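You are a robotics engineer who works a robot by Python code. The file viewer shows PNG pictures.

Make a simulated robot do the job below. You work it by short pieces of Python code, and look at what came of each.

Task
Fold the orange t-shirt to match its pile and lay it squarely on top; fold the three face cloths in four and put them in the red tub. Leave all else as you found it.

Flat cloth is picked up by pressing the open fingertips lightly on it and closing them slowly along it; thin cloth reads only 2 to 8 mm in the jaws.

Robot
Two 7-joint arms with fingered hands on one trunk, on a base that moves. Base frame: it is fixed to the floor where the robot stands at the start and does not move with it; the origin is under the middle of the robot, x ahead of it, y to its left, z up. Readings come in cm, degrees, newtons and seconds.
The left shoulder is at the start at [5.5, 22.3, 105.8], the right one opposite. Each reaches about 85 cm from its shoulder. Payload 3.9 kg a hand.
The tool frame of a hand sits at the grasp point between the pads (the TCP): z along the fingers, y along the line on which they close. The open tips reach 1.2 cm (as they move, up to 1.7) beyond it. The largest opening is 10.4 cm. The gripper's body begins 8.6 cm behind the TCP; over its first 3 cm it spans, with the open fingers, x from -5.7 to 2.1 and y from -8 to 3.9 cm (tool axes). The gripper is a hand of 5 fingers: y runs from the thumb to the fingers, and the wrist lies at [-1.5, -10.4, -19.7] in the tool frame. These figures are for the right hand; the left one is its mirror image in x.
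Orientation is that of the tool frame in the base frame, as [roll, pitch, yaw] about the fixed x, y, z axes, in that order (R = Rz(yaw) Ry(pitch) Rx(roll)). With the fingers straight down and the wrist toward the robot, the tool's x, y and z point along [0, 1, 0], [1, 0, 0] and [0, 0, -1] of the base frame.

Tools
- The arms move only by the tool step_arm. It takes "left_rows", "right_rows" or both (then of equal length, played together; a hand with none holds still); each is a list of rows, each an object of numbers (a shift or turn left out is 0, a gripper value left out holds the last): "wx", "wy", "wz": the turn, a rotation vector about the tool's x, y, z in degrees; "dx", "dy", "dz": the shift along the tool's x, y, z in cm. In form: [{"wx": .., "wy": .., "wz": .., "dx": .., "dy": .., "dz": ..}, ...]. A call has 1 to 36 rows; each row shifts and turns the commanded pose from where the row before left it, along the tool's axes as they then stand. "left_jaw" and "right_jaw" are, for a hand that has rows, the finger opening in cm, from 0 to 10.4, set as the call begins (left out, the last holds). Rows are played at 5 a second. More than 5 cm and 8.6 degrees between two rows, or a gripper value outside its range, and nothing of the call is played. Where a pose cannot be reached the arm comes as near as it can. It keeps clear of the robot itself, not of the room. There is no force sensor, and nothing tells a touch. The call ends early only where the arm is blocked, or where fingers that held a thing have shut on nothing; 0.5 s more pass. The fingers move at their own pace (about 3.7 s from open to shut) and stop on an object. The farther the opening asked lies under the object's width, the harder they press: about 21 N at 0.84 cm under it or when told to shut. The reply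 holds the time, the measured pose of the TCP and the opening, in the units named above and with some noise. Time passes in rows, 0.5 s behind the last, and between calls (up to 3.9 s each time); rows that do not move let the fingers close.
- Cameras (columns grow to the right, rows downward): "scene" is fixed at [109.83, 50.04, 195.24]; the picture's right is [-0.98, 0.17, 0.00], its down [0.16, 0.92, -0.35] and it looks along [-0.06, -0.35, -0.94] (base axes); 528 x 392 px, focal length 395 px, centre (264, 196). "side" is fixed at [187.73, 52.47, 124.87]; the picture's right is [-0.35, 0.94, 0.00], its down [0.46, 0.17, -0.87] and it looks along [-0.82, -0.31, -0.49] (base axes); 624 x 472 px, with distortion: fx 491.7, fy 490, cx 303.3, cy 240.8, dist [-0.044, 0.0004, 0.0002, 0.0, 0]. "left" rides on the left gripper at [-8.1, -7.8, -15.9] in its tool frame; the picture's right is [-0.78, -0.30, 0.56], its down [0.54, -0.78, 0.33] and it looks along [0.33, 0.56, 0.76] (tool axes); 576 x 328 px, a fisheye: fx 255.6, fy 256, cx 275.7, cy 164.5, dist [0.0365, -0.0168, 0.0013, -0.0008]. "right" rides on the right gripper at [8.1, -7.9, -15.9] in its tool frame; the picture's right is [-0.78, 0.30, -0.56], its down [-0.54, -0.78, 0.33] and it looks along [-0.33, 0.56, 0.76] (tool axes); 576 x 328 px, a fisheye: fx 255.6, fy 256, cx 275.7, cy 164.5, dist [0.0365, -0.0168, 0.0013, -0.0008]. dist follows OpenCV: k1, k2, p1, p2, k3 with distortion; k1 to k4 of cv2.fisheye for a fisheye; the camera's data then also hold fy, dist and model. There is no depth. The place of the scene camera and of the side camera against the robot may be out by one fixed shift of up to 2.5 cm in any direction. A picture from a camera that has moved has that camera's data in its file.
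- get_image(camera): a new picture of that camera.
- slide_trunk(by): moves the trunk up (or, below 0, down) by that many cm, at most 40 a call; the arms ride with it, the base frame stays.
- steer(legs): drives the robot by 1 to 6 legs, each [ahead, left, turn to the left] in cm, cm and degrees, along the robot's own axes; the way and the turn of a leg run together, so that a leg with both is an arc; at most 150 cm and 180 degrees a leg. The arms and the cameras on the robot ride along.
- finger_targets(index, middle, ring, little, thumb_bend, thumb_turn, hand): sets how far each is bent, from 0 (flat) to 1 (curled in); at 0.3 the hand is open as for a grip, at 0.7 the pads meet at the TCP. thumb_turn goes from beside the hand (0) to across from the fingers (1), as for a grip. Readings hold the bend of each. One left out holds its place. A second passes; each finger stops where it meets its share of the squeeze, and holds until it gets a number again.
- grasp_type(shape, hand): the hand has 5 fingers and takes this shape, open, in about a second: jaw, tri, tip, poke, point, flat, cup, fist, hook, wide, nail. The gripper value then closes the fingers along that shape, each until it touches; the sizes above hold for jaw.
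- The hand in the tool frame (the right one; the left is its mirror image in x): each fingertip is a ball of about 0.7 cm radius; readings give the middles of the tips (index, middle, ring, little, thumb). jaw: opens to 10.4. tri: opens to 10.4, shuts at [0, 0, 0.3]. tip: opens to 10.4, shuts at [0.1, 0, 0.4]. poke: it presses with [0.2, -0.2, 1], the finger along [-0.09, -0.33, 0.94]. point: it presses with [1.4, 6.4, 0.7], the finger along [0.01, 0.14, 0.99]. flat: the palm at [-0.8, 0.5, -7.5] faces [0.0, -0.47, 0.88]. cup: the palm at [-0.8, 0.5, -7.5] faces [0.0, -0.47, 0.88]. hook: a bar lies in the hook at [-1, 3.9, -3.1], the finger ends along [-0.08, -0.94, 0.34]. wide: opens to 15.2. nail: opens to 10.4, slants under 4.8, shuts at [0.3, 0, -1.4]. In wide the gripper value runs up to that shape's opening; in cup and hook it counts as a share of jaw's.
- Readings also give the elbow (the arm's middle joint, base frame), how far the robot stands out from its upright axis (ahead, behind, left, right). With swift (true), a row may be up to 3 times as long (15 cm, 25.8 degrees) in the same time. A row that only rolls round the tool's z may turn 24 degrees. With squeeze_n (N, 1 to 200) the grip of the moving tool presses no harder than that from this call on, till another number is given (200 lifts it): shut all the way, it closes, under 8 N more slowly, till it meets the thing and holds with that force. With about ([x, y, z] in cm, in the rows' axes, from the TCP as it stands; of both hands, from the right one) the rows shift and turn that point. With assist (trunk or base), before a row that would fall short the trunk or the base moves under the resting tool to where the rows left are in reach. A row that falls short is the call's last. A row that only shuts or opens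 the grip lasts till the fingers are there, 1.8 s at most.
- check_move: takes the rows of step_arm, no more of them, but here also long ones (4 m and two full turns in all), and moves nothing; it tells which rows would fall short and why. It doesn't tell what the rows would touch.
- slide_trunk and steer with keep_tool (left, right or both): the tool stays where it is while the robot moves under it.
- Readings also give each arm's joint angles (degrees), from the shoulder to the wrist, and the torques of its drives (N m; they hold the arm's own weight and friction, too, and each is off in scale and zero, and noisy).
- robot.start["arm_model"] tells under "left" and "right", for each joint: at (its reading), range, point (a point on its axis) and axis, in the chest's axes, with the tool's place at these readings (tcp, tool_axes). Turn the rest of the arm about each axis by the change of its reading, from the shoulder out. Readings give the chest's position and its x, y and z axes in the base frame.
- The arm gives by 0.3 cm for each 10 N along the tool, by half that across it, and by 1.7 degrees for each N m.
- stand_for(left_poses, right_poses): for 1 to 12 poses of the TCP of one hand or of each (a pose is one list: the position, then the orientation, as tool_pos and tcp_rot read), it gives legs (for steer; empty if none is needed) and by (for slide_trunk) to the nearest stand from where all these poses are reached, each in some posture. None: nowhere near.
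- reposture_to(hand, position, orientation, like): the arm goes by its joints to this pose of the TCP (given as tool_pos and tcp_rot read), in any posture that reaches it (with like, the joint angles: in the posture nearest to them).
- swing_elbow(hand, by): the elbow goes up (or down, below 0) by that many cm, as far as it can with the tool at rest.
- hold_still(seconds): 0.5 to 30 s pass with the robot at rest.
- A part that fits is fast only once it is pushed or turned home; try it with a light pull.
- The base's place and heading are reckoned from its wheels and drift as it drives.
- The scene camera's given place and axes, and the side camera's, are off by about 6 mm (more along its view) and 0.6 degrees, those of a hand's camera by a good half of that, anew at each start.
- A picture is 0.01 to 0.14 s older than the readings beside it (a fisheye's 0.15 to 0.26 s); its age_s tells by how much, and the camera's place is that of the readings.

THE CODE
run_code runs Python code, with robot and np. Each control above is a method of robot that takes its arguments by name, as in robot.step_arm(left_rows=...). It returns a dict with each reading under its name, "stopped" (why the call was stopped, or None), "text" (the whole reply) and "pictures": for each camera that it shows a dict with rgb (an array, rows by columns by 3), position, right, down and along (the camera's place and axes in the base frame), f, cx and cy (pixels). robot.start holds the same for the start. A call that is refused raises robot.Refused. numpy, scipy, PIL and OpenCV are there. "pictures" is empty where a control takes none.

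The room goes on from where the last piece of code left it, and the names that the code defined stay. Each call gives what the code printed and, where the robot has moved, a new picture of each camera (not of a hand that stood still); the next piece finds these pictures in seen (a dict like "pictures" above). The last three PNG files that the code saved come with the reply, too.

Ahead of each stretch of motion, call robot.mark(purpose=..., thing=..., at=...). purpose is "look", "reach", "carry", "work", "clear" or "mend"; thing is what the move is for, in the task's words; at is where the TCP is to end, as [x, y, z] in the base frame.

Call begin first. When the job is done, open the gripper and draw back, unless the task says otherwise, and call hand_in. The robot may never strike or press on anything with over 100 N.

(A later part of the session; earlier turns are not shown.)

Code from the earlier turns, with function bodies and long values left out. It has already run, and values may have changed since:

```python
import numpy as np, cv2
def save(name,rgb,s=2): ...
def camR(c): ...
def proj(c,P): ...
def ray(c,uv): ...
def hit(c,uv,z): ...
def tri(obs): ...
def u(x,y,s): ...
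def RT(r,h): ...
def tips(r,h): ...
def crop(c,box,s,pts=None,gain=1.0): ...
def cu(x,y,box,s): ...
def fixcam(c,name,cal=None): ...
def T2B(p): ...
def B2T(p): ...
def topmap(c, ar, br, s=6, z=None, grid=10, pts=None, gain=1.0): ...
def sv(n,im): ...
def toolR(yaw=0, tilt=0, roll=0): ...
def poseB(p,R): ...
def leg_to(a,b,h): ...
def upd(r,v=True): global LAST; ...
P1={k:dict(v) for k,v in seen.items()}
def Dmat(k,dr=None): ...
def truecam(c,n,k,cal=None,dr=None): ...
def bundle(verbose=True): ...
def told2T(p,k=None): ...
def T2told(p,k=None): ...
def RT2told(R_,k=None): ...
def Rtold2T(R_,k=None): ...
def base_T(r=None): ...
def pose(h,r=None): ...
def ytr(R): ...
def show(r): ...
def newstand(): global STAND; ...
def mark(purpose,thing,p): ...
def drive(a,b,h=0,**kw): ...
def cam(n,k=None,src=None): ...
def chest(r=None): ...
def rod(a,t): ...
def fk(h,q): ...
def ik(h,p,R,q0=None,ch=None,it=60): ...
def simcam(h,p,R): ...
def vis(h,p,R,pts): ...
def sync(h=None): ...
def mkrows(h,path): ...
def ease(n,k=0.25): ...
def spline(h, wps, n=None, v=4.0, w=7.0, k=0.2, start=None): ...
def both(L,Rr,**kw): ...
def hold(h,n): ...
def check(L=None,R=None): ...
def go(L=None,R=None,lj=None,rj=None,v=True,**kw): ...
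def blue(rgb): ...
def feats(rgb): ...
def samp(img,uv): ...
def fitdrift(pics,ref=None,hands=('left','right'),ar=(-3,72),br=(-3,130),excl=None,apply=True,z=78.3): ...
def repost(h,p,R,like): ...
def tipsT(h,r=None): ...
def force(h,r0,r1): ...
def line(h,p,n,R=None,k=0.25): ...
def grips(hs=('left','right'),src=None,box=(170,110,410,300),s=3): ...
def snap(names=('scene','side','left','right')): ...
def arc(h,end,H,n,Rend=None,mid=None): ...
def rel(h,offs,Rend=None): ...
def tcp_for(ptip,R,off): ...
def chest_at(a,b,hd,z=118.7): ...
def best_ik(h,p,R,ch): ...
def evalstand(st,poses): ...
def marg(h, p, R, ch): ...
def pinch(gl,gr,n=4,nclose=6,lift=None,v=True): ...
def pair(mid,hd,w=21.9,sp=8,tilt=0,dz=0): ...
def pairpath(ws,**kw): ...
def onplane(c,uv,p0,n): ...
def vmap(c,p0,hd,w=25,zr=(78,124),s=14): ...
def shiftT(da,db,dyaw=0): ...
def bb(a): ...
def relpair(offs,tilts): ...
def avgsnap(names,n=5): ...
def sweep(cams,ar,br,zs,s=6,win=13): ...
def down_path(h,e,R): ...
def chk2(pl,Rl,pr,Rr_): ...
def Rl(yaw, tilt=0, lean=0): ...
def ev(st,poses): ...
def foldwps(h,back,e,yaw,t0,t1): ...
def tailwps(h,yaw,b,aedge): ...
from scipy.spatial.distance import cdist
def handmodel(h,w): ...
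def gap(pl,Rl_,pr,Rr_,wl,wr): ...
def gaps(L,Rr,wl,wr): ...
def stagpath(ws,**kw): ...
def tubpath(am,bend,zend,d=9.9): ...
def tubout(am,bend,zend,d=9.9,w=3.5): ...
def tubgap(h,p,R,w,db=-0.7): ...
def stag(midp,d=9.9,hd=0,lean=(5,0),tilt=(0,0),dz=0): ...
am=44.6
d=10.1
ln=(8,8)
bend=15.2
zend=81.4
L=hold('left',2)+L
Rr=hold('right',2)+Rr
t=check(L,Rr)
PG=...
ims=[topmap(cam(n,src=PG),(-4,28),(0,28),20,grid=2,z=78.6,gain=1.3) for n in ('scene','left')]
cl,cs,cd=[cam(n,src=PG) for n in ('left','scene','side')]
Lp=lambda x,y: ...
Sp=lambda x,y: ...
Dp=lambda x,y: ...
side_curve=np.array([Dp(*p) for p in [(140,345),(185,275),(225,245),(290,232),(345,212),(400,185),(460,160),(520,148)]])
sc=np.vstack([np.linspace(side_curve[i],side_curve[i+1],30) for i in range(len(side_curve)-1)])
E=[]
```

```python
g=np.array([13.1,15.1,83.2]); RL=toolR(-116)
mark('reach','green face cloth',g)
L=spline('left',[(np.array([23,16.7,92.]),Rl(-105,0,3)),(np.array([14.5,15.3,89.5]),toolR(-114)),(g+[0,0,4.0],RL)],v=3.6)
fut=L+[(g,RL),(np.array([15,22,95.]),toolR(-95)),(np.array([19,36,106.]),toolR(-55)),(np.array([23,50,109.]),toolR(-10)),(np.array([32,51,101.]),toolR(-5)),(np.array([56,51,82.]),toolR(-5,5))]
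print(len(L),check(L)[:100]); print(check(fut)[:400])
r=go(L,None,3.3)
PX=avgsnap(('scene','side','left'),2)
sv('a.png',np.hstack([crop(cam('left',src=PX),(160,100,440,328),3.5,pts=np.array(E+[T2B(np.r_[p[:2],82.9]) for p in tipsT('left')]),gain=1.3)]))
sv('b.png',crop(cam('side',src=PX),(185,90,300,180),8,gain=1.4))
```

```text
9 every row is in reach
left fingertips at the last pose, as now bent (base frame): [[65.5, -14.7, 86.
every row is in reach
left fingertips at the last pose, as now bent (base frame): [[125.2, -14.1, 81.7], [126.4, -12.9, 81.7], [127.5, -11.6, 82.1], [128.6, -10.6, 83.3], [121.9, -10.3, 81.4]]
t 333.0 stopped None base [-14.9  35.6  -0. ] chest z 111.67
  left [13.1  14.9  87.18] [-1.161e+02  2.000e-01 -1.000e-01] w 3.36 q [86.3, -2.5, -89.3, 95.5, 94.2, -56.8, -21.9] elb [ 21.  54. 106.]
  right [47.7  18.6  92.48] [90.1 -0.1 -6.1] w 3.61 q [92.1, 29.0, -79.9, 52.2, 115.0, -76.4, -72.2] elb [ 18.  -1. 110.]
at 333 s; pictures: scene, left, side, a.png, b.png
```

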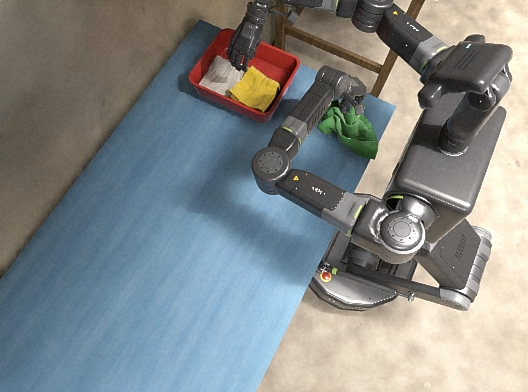

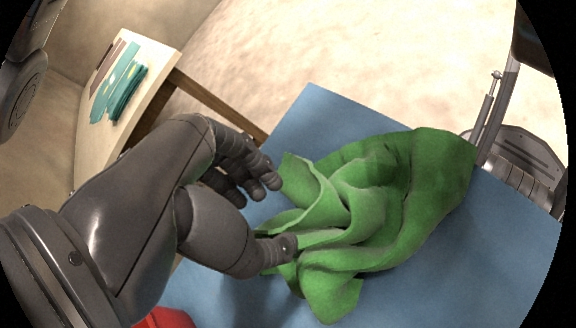

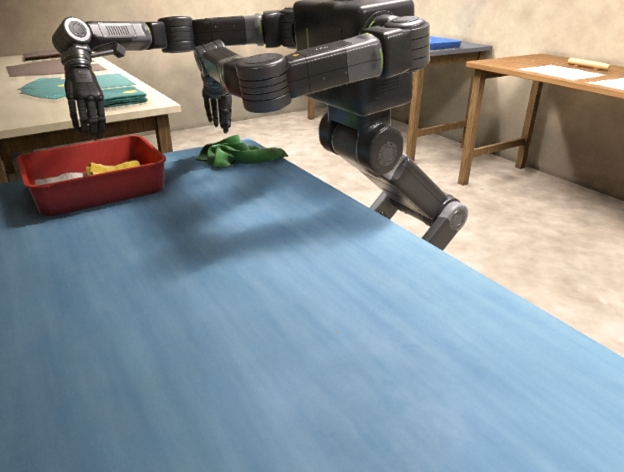

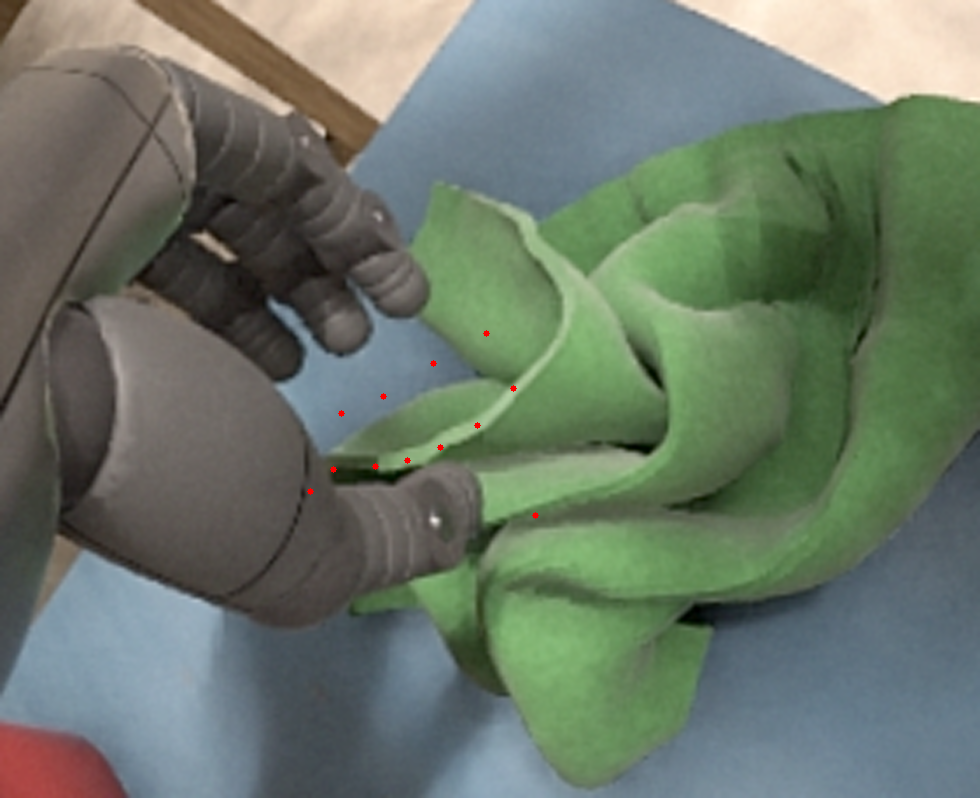

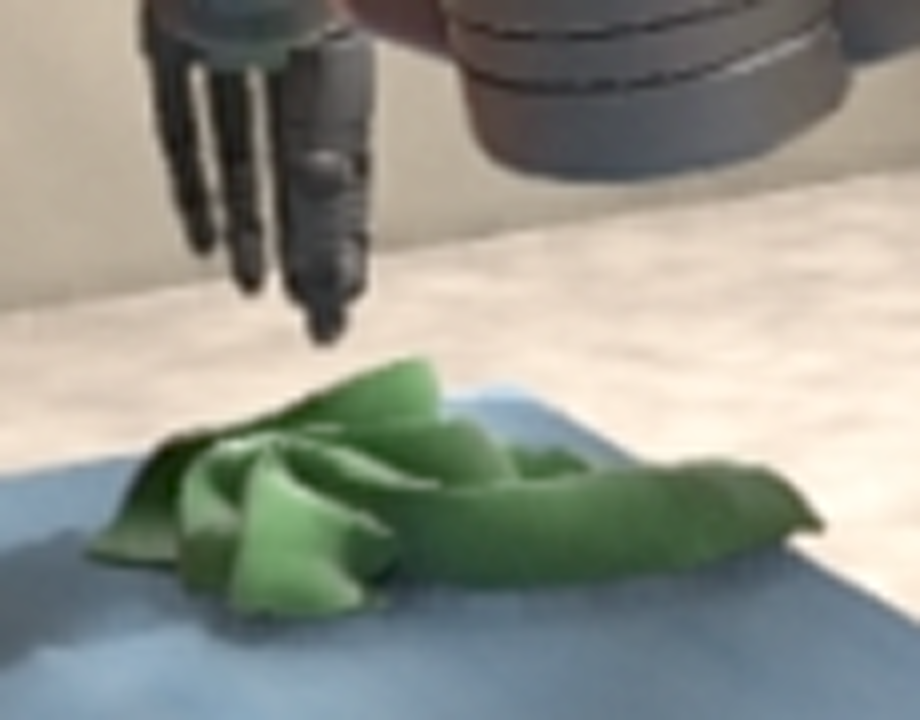

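```python
g=np.array([12.8,14.7,83.0])
r=pinch(g,None,n=3,nclose=3)
PX=snap(('left',)); sv('a.png',grips(('left',),src=PX))
mark('work','green face cloth',[23,50,109])
L=spline('left',[(np.array([13.2,16,87.]),toolR(-113)),(np.array([15,22,96.]),toolR(-96)),(np.array([19,35,106.]),toolR(-58)),(np.array([23,50,109.]),toolR(-12))],v=3.8,w=7.5)
t=check(L); print(len(L),t[:200])
if t.startswith('every'): r=go(L,None)
PX=snap()
sv('b.png',crop(cam('side',src=PX),(150,0,400,260),4,gain=1.3))
```

```text
left press [-0.04 -0.17 -0.07] [[11.16, 12.61, 82.52], [12.66, 11.84, 82.61], [13.76, 16.7, 82.58]]
left shut 0.0 [[-0.94, 0.61, 0.48], [1.32, -0.04, 0.5], [2.84, 0.07, 0.05], [4.36, 0.21, -1.18], [-0.19, -0.81, 0.38]]
19 every row is in reach
left fingertips at the last pose, as now bent (base frame): [[96.8, 6.3, 108.4], [98.1, 8.2, 108.5], [99.3, 9.2, 108.9], [100.5, 10.0, 110.1], [96.5, 7.9, 108.5]]
t 341.8 stopped None base [-14.9  35.6  -0. ] chest z 111.76
  left [ 23.08  49.81 108.86] [-12.3  -0.1  -0.2] w 0.0 q [121.0, 52.8, -79.1, 130.7, 88.4, -88.8, 67.5] elb [  8.  82. 121.]
  right [47.68 18.73 92.49] [90.1 -0.2 -6.1] w 3.61 q [92.0, 28.9, -79.9, 51.9, 115.0, -76.4, -72.5] elb [ 18.  -1. 110.]
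at 343 s; pictures: scene, left, side, a.png, b.png
```

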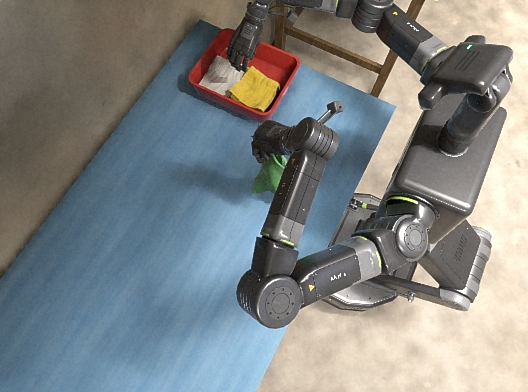

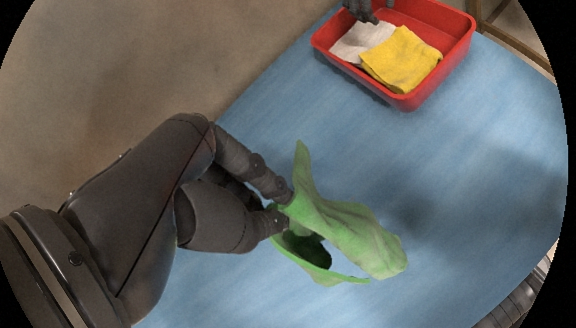

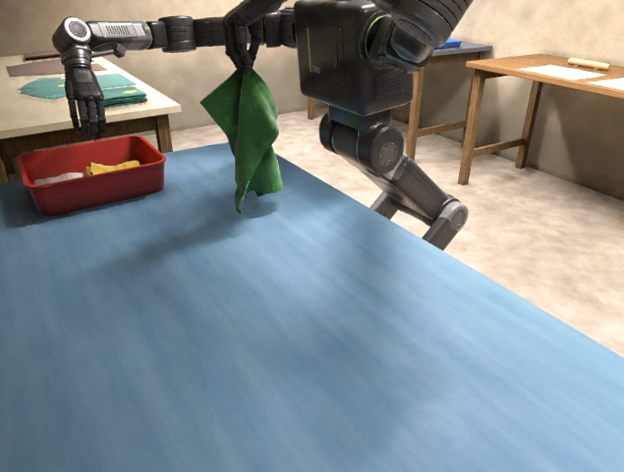

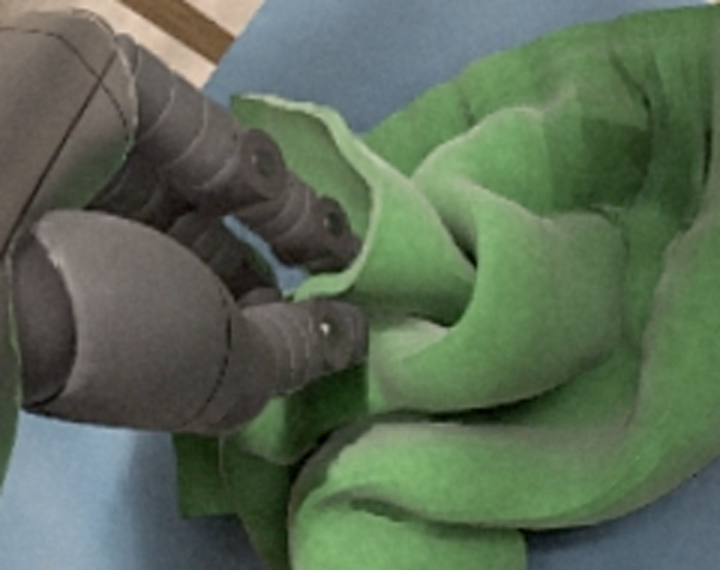

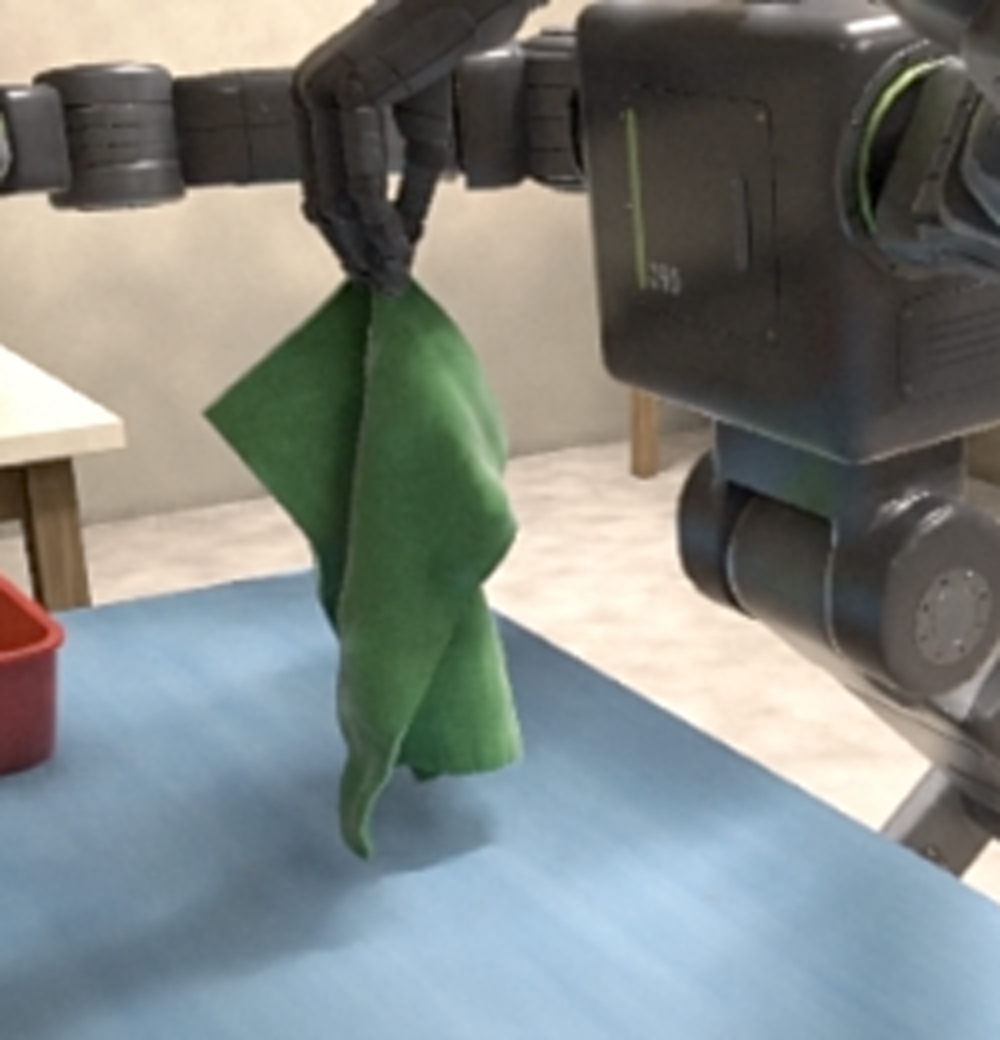

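```python
mark('work','green face cloth',[55,52,83])
L=spline('left',[(np.array([26,50.3,105.5]),toolR(-10)),(np.array([33,51,100.5]),toolR(-8)),(np.array([45,51.6,91.]),toolR(-6,3)),(np.array([55,52,83.]),toolR(-5,6))],v=3.4)
t=check(L); print(len(L),t[:100])
if t.startswith('every'): r=go(L,None)
PX=avgsnap(('scene','side','left'),3)
sv('b.png',crop(cam('side',src=PX),(60,130,320,310),4,gain=1.3))
sv('c.png',np.hstack([topmap(cam(n,src=PX),(20,64),(32,72),12,grid=2,z=78.8,gain=1.3) for n in ('scene','side','left')]))
```

```text
15 every row is in reach
left fingertips at the last pose, as now bent (base frame): [[123.3, -11.8, 82
t 346.8 stopped None base [-14.9  35.6  -0. ] chest z 111.84
  left [54.97 51.71 82.88] [-5.   5.9 -0.1] w 0.0 q [87.7, 28.8, -95.6, 67.2, 55.3, -46.0, 50.0] elb [ 18.  71. 108.]
  right [47.68 18.69 92.51] [90.1 -0.2 -6.1] w 3.61 q [91.9, 29.1, -79.9, 52.2, 115.0, -76.2, -72.4] elb [ 18.  -1. 110.]
  off left [-0.03 -0.29 -0.12]
at 347 s; pictures: scene, left, side, b.png, c.png
```

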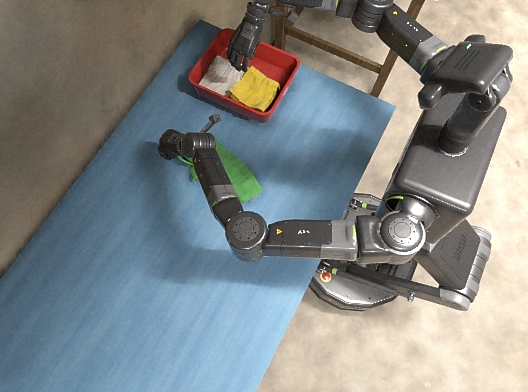

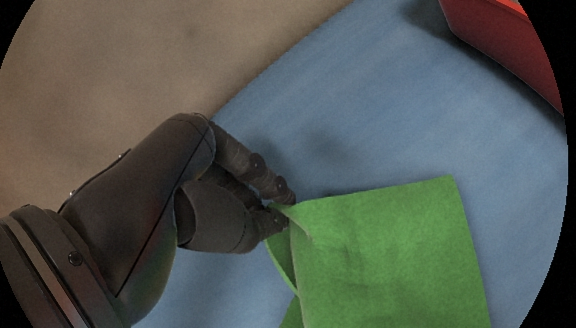

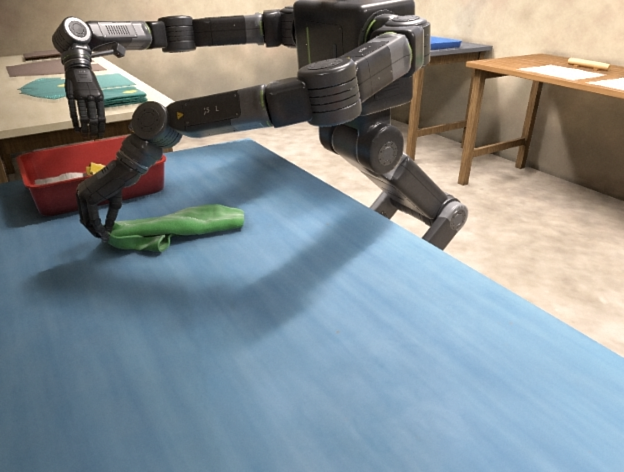

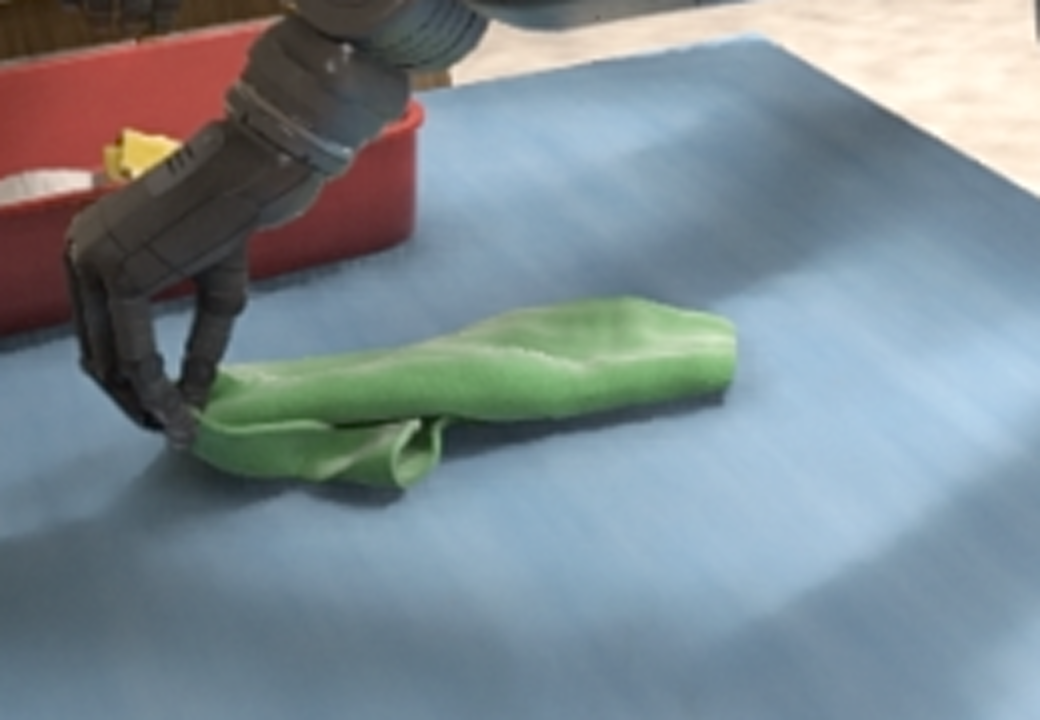

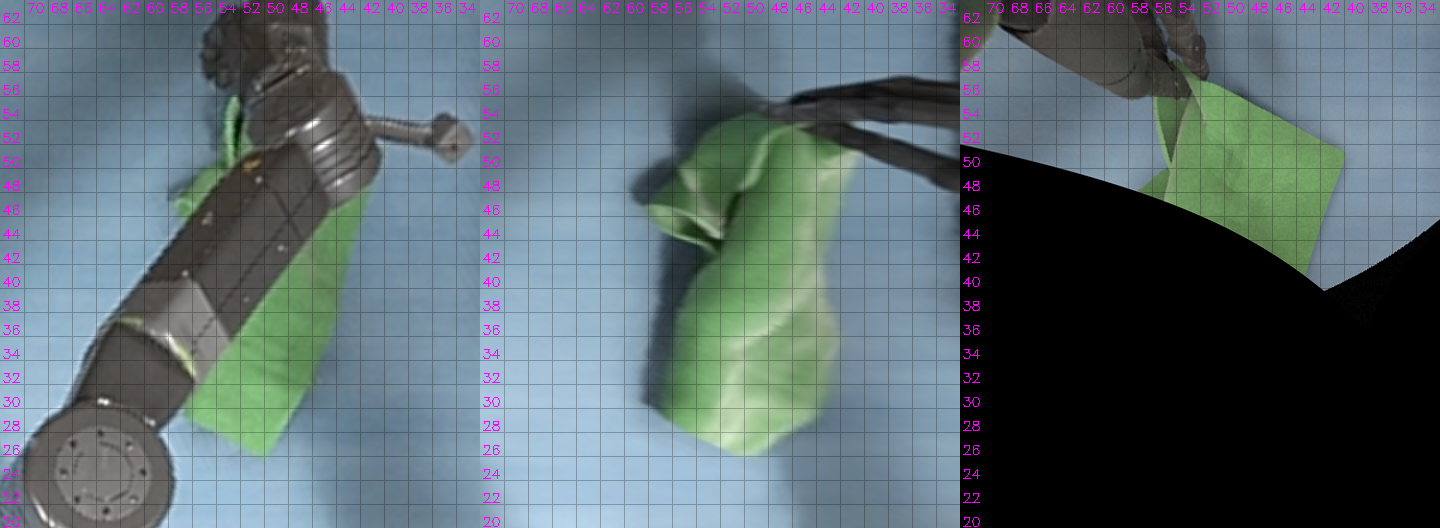

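```python
mark('clear','green face cloth',[55,52,87])
r=go(rel('left',[(0,0,0),(0,0,0.3),(0,0,1.6),(-0.2,0,3.8)]),None,3.2,v=False)
pl=np.array([29.2,52.0,86.5]); pr=np.array([49.2,43.3,83.0])
mark('reach','green face cloth',pl)
n=13
L=spline('left',[(np.array([48,54,90.]),toolR(3,3)),(np.array([36,53.5,89.5]),toolR(22)),(pl,toolR(35))],n=n)
Rr=spline('right',[(np.array([47.5,27,92.3]),Rl(78,0,5)),(np.array([48.3,39,89.5]),Rl(56,0,2)),(pr,toolR(46))],n=n)
t=check(L+[(pl+[0,0,-7.4],toolR(35))],Rr+[(pr+[0,0,-3.9],toolR(46))]); print(t[:400]); print(gaps(L,Rr,3.2,3.2),[round(tubgap('right',p,R,3.5,-1.4),1) for p,R in Rr])
if t.startswith('every'):
    r=go(L,Rr,None,3.0)
    PX=avgsnap(('scene','side','left','right'),3)
    tp=np.vstack([tipsT('left'),tipsT('right')])
    sv('c.png',np.hstack([topmap(cam(n,src=PX),(20,64),(34,66),15,grid=2,z=78.8,gain=1.3,pts=tp) for n in ('side','left','right')]))
    sv('a.png',np.hstack([crop(cam(h,src=PX),(150,60,450,328),2.8,gain=1.3) for h in ('left','right')]))
```

```text
off left [ 0.05 -0.29 -0.12]
every row is in reach
left fingertips at the last pose, as now bent (base frame): [[105.6, 4.4, 78.6], [105.6, 6.2, 78.6], [105.7, 7.7, 78.9], [105.9, 9.2, 80.2], [100.8, 5.3, 78.7]]
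right fingertips at the last pose, as now bent (base frame): [[116.1, -12.9, 78.7], [116.4, -14.6, 78.7], [116.7, -16.2, 79.1], [117.1, -17.6, 80.3], [111.2, -14.3, 78.8]]
[18.5, 17.5, 15.9, 14.2, 12.5, 11.7, 8.2, 4.8, 2.6, 2.2, 3.5, 5.1, 6.1] [8.9, 7.6, 6.1, 5.4, 5.3, 4.8, 4.6, 5.4, 6.6, 7.8, 8.5, 8.9, 9.0]
t 351.9 stopped None base [-14.9  35.6  -0. ] chest z 111.72
  left [29.23 51.81 86.41] [34.8 -0.  -0.2] w 3.22 q [93.0, 39.5, -98.0, 124.7, 50.9, -102.0, 119.1] elb [ 15.  77. 110.]
  right [49.24 43.39 83.01] [45.9 -0.1 -0.2] w 3.08 q [90.0, 1.3, -98.5, 49.1, 89.7, -43.0, 2.9] elb [ 21.  14. 108.]
at 352 s; pictures: scene, right, left, side, c.png, a.png
```

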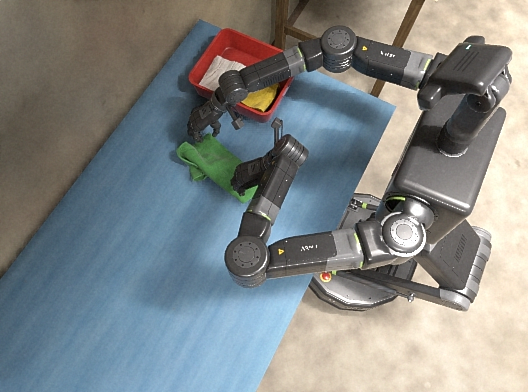

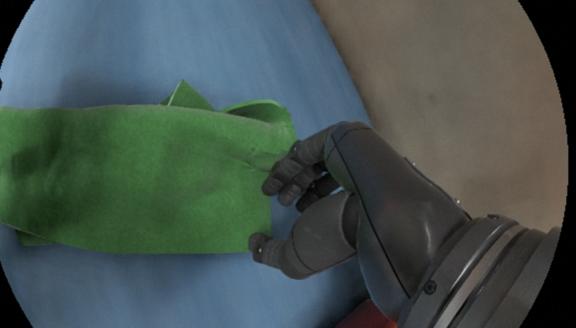

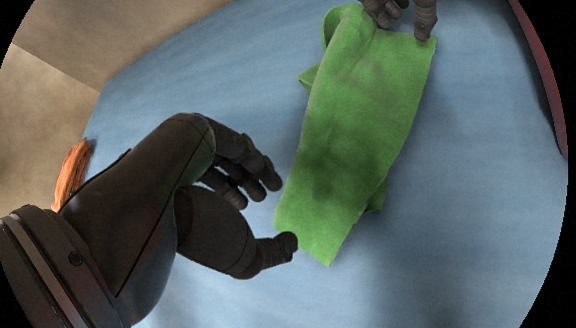

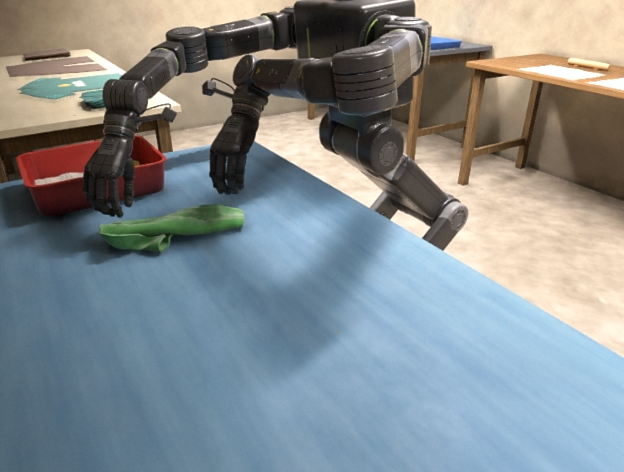

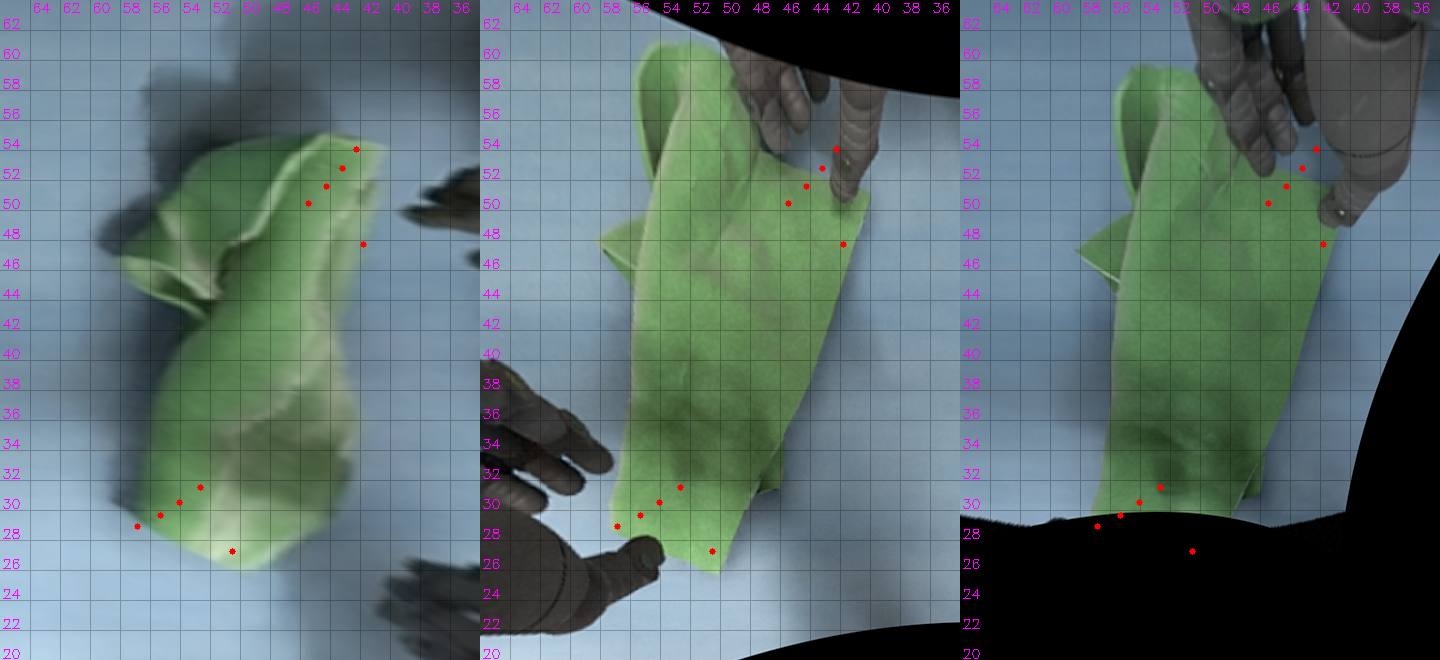

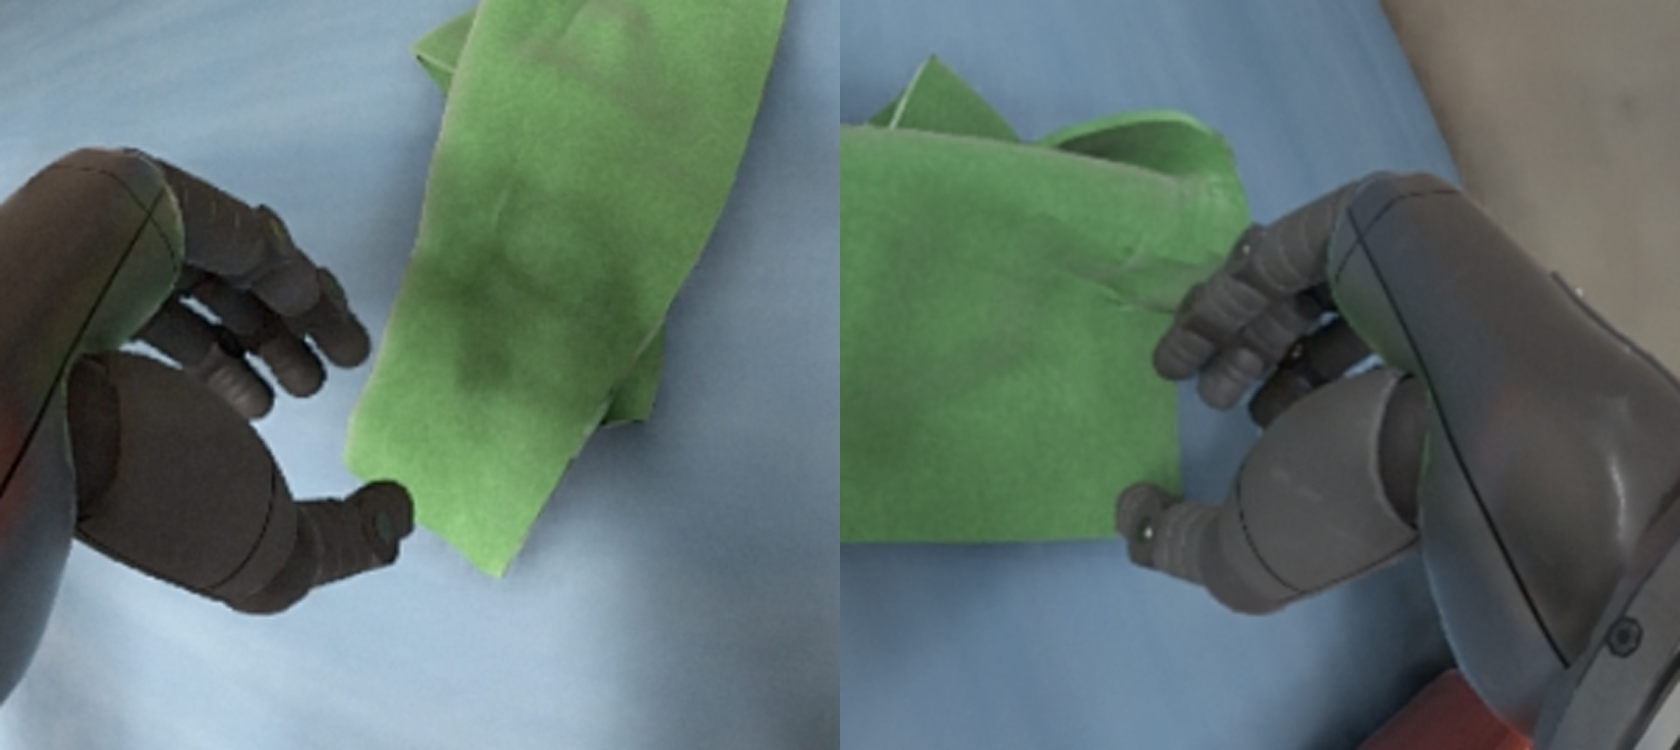

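```python
gl=np.array([28.4,52.55,79.05]); gr=np.array([49.55,43.85,79.05])
for yl,yr in((54,57),(48,54),(42,50)):
    L=spline('left',[(gl+[0,0,3.3],toolR(yl)),(gl,toolR(yl))],n=6); Rr=spline('right',[(gr+[0,0,2],toolR(yr)),(gr,toolR(yr))],n=6)
    t=check(L,Rr); print(yl,yr,t[:200],gaps(L,Rr,3,3))
    if t.startswith('every'): break
if t.startswith('every'):
    r=go(L,Rr,2.8,None)
    print(tipsT('left').round(2),tipsT('right').round(2))
    PX=snap(('left','right')); sv('b.png',grips(src=PX))
    r=go(hold('left',3),hold('right',3),0,0); print(r['left_fingertips'],r['right_fingertips'])
    PX=snap(('left','right')); sv('a.png',grips(src=PX))
```

```text
54 57 every row is in reach
left fingertips at the last pose, as now bent (base frame): [[105.4, 6.2, 78.6], [104.8, 7.8, 78.6], [104.4, 9.3, 78.9], [104.3, 10.8, 80.2], [100.6, 5.4, 78.7]]
right fingertips [5.8, 5.1, 4.2, 3.2, 2.7, 2.7]
t 353.7 stopped None base [-14.9  35.6  -0. ] chest z 111.86
  left [28.5  52.45 79.52] [54.2  0.4 -0.3] w 2.92 q [89.4, 32.6, -107.5, 116.1, 52.6, -103.2, 141.3] elb [ 17.  74. 108.]
  right [49.56 43.98 79.4 ] [56.9  0.2 -0. ] w 3.1 q [82.9, -4.7, -90.5, 32.7, 98.9, -45.4, -26.6] elb [ 20.  18. 105.]
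  off left [ 0.1  -0.1   0.47]
  off right [0.01 0.13 0.35]
[[30.16 53.69 79.05]
 [28.85 54.86 79.18]
 [27.51 55.64 79.51]
 [26.5  56.92 80.75]
 [27.24 50.67 79.2 ]] [[50.33 46.22 78.93]
 [51.74 45.19 79.12]
 [53.07 44.42 79.36]
 [54.48 43.78 80.63]
 [48.39 42.02 79.12]]
t 356.2 stopped None base [-14.9  35.6  -0. ] chest z 111.83
  left [28.47 52.44 79.44] [54.3  0.4 -0.2] w 0.0 q [89.4, 32.4, -107.5, 116.0, 52.7, -103.2, 141.3] elb [ 17.  73. 108.]
  right [49.5  44.03 79.45] [57.   0.1  0.1] w 0.0 q [83.0, -4.8, -90.5, 32.6, 99.0, -45.7, -26.7] elb [ 20.  18. 105.]
  off left [ 0.07 -0.11  0.39]
  off right [-0.05  0.18  0.4 ]
[[-0.7, 1.53, 0.36], [1.02, -0.02, 0.22], [2.68, 0.41, -0.01], [4.14, 0.59, -1.29], [-0.05, 0.82, -0.01]] [[0.68, 0.47, 0.48], [-1.27, 0.44, 0.34], [-2.75, -0.01, -0.01], [-4.19, 0.1, -1.17], [-0.01, -1.01, 0.52]]
at 356 s; pictures: scene, right, left, side, b.png, a.png
```

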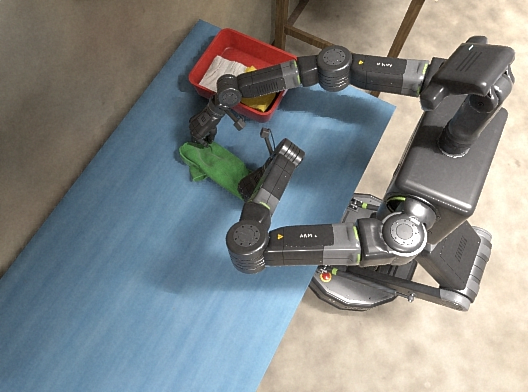

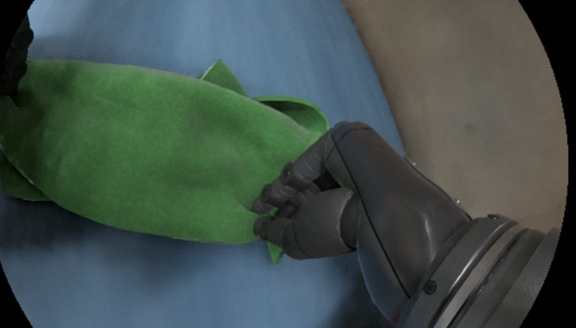

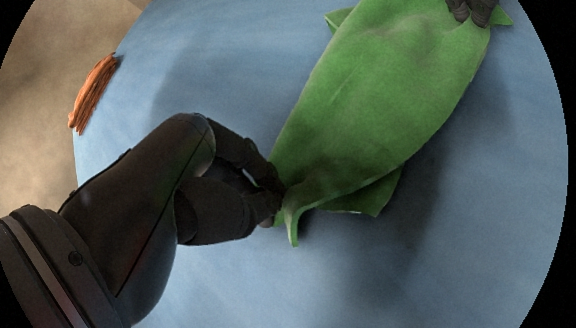

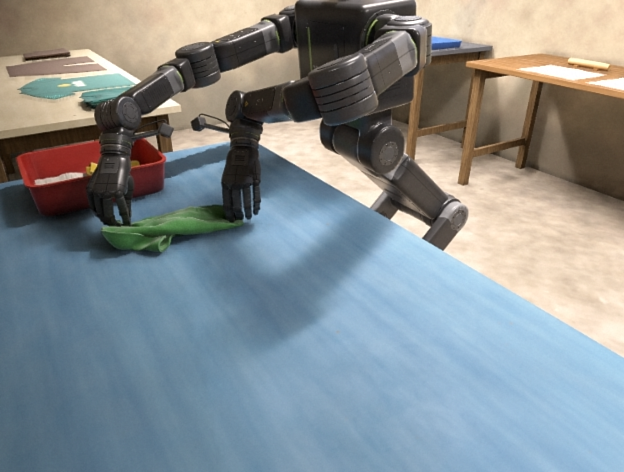

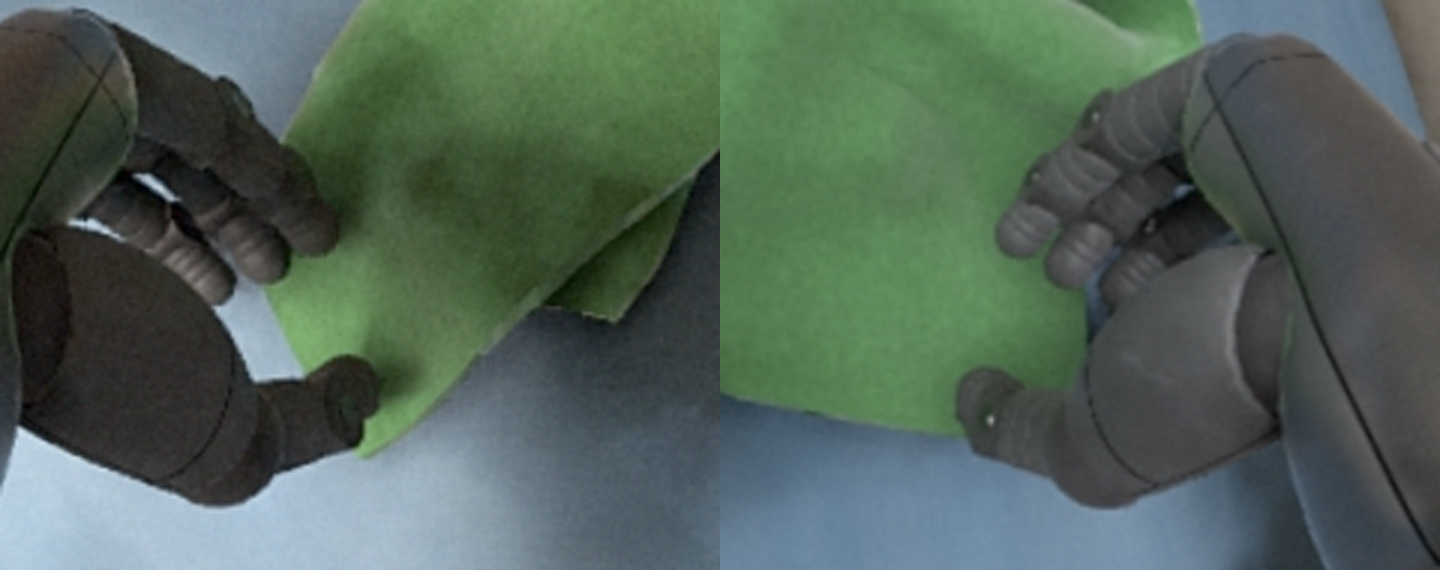

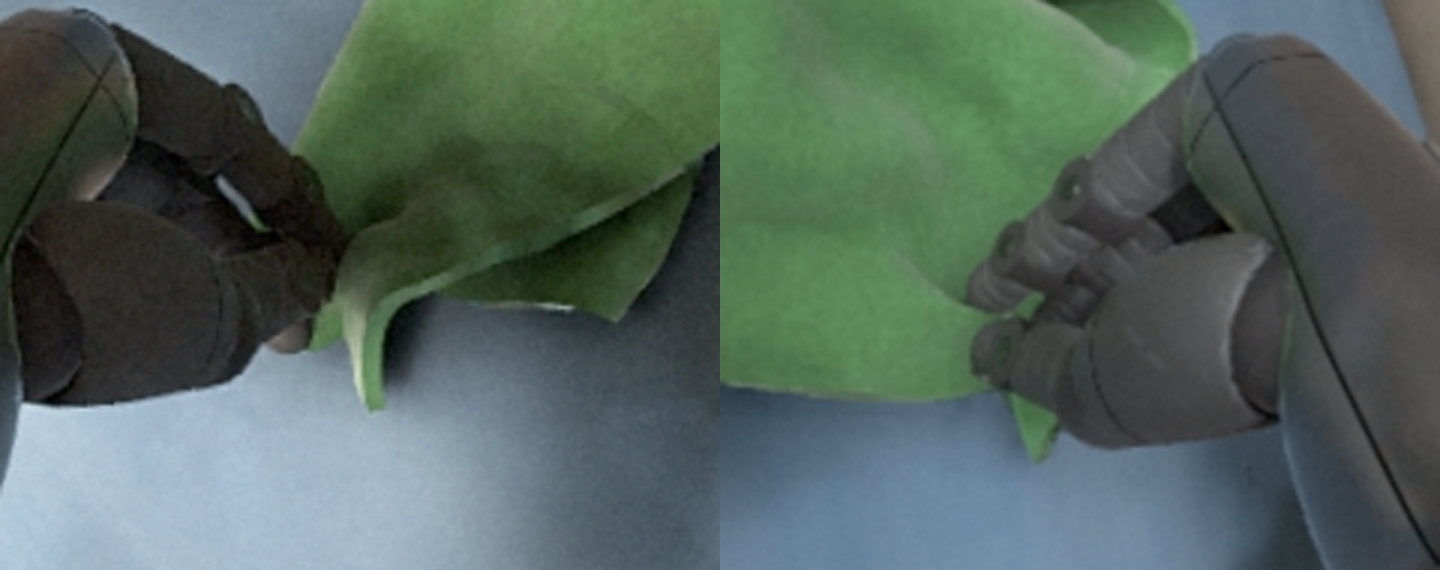

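```python
mark('work','green face cloth',gl+[0,0,5])
r=go(line('left',gl+[0,0,5],3),line('right',gr+[-0.5,0,2.5],3))
PX=avgsnap(('scene','side','left','right'),2)
sv('a.png',grips(src=PX,box=(170,110,450,328)))
sv('b.png',crop(cam('side',src=PX),(80,150,280,280),5,gain=1.3))
print(r['left_fingertips'])
```

```text
t 358.1 stopped None base [-14.9  35.6  -0. ] chest z 111.84
  left [28.43 52.41 83.97] [54.  -0.3  0.1] w 0.23 q [97.3, 33.1, -107.5, 119.1, 60.5, -103.9, 141.0] elb [ 17.  74. 112.]
  right [49.07 43.82 81.55] [57.  -0.1  0.1] w 0.0 q [85.5, -1.4, -91.5, 40.2, 97.2, -46.4, -20.7] elb [ 21.  16. 106.]
[[-0.62, 1.57, 0.42], [1.12, -0.02, 0.2], [2.68, 0.41, -0.01], [4.14, 0.59, -1.29], [-0.11, 0.18, -0.02]]
at 358 s; pictures: scene, right, left, side, a.png, b.png
```

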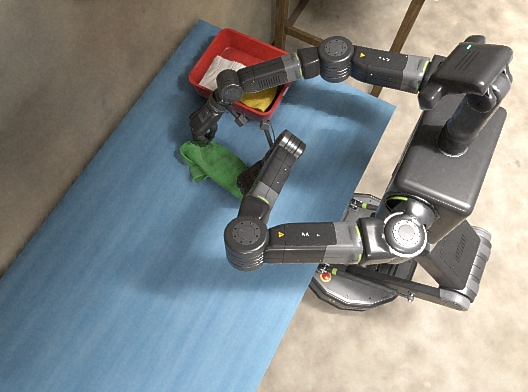

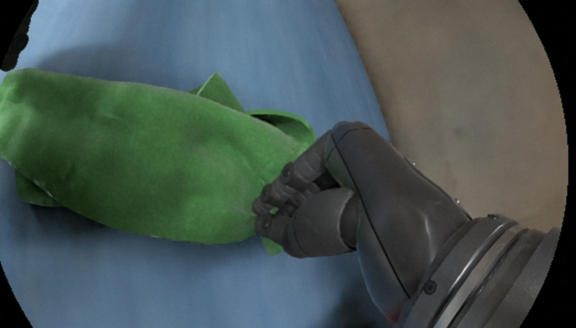

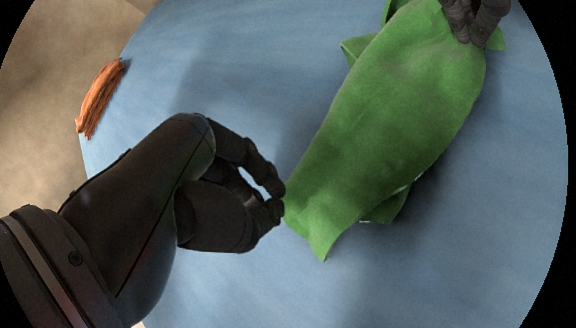

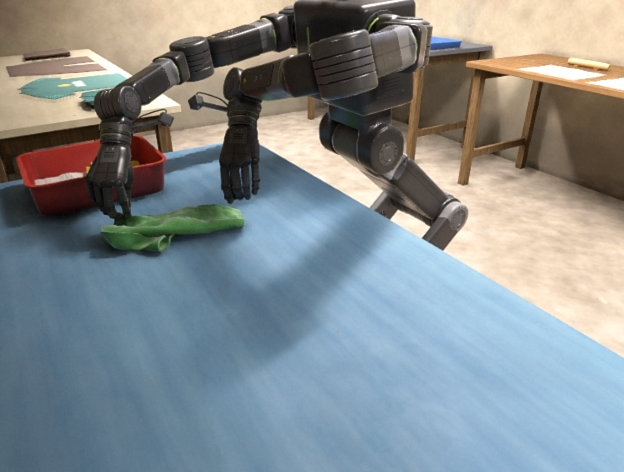

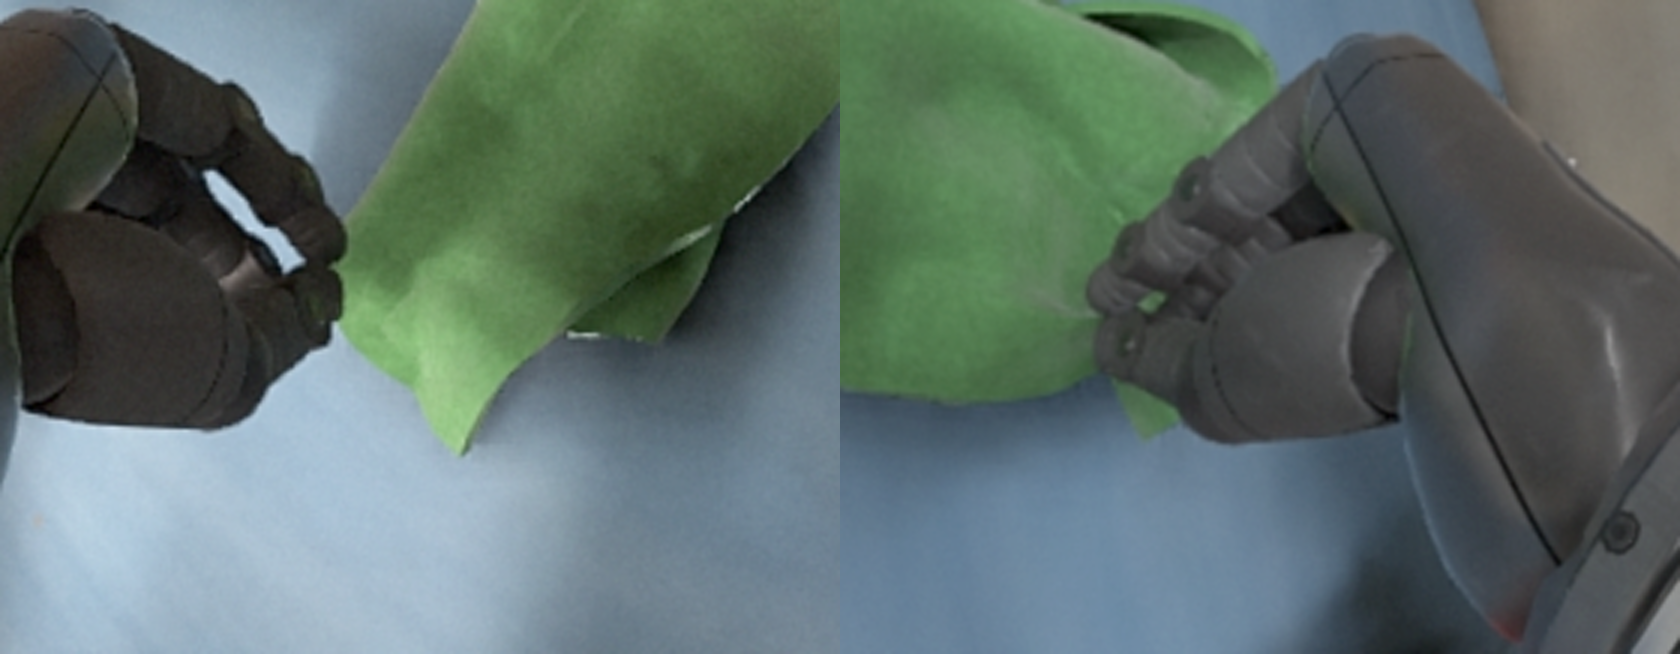

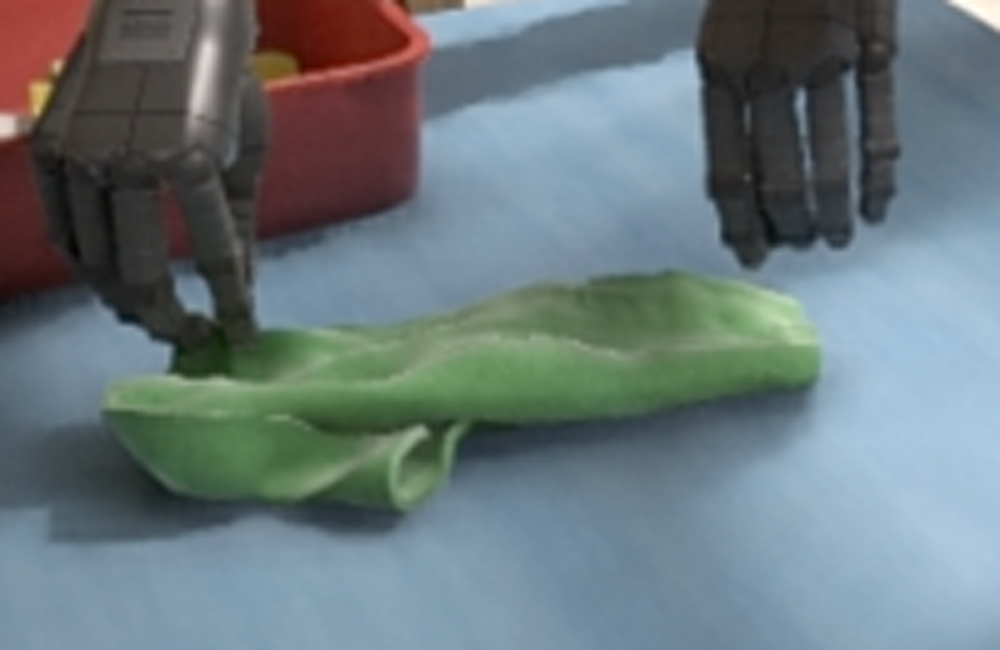

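```python
PX=avgsnap(('scene','side','left','right'),4)
sv('c.png',np.vstack([np.hstack([topmap(cam(n,src=PX),(22,38),(42,60),24,grid=1,z=z,gain=1.3) for n in ('side','left','right')]) for z in (78.6,80.5)]))
```

```text
at 358 s; pictures: c.png
```

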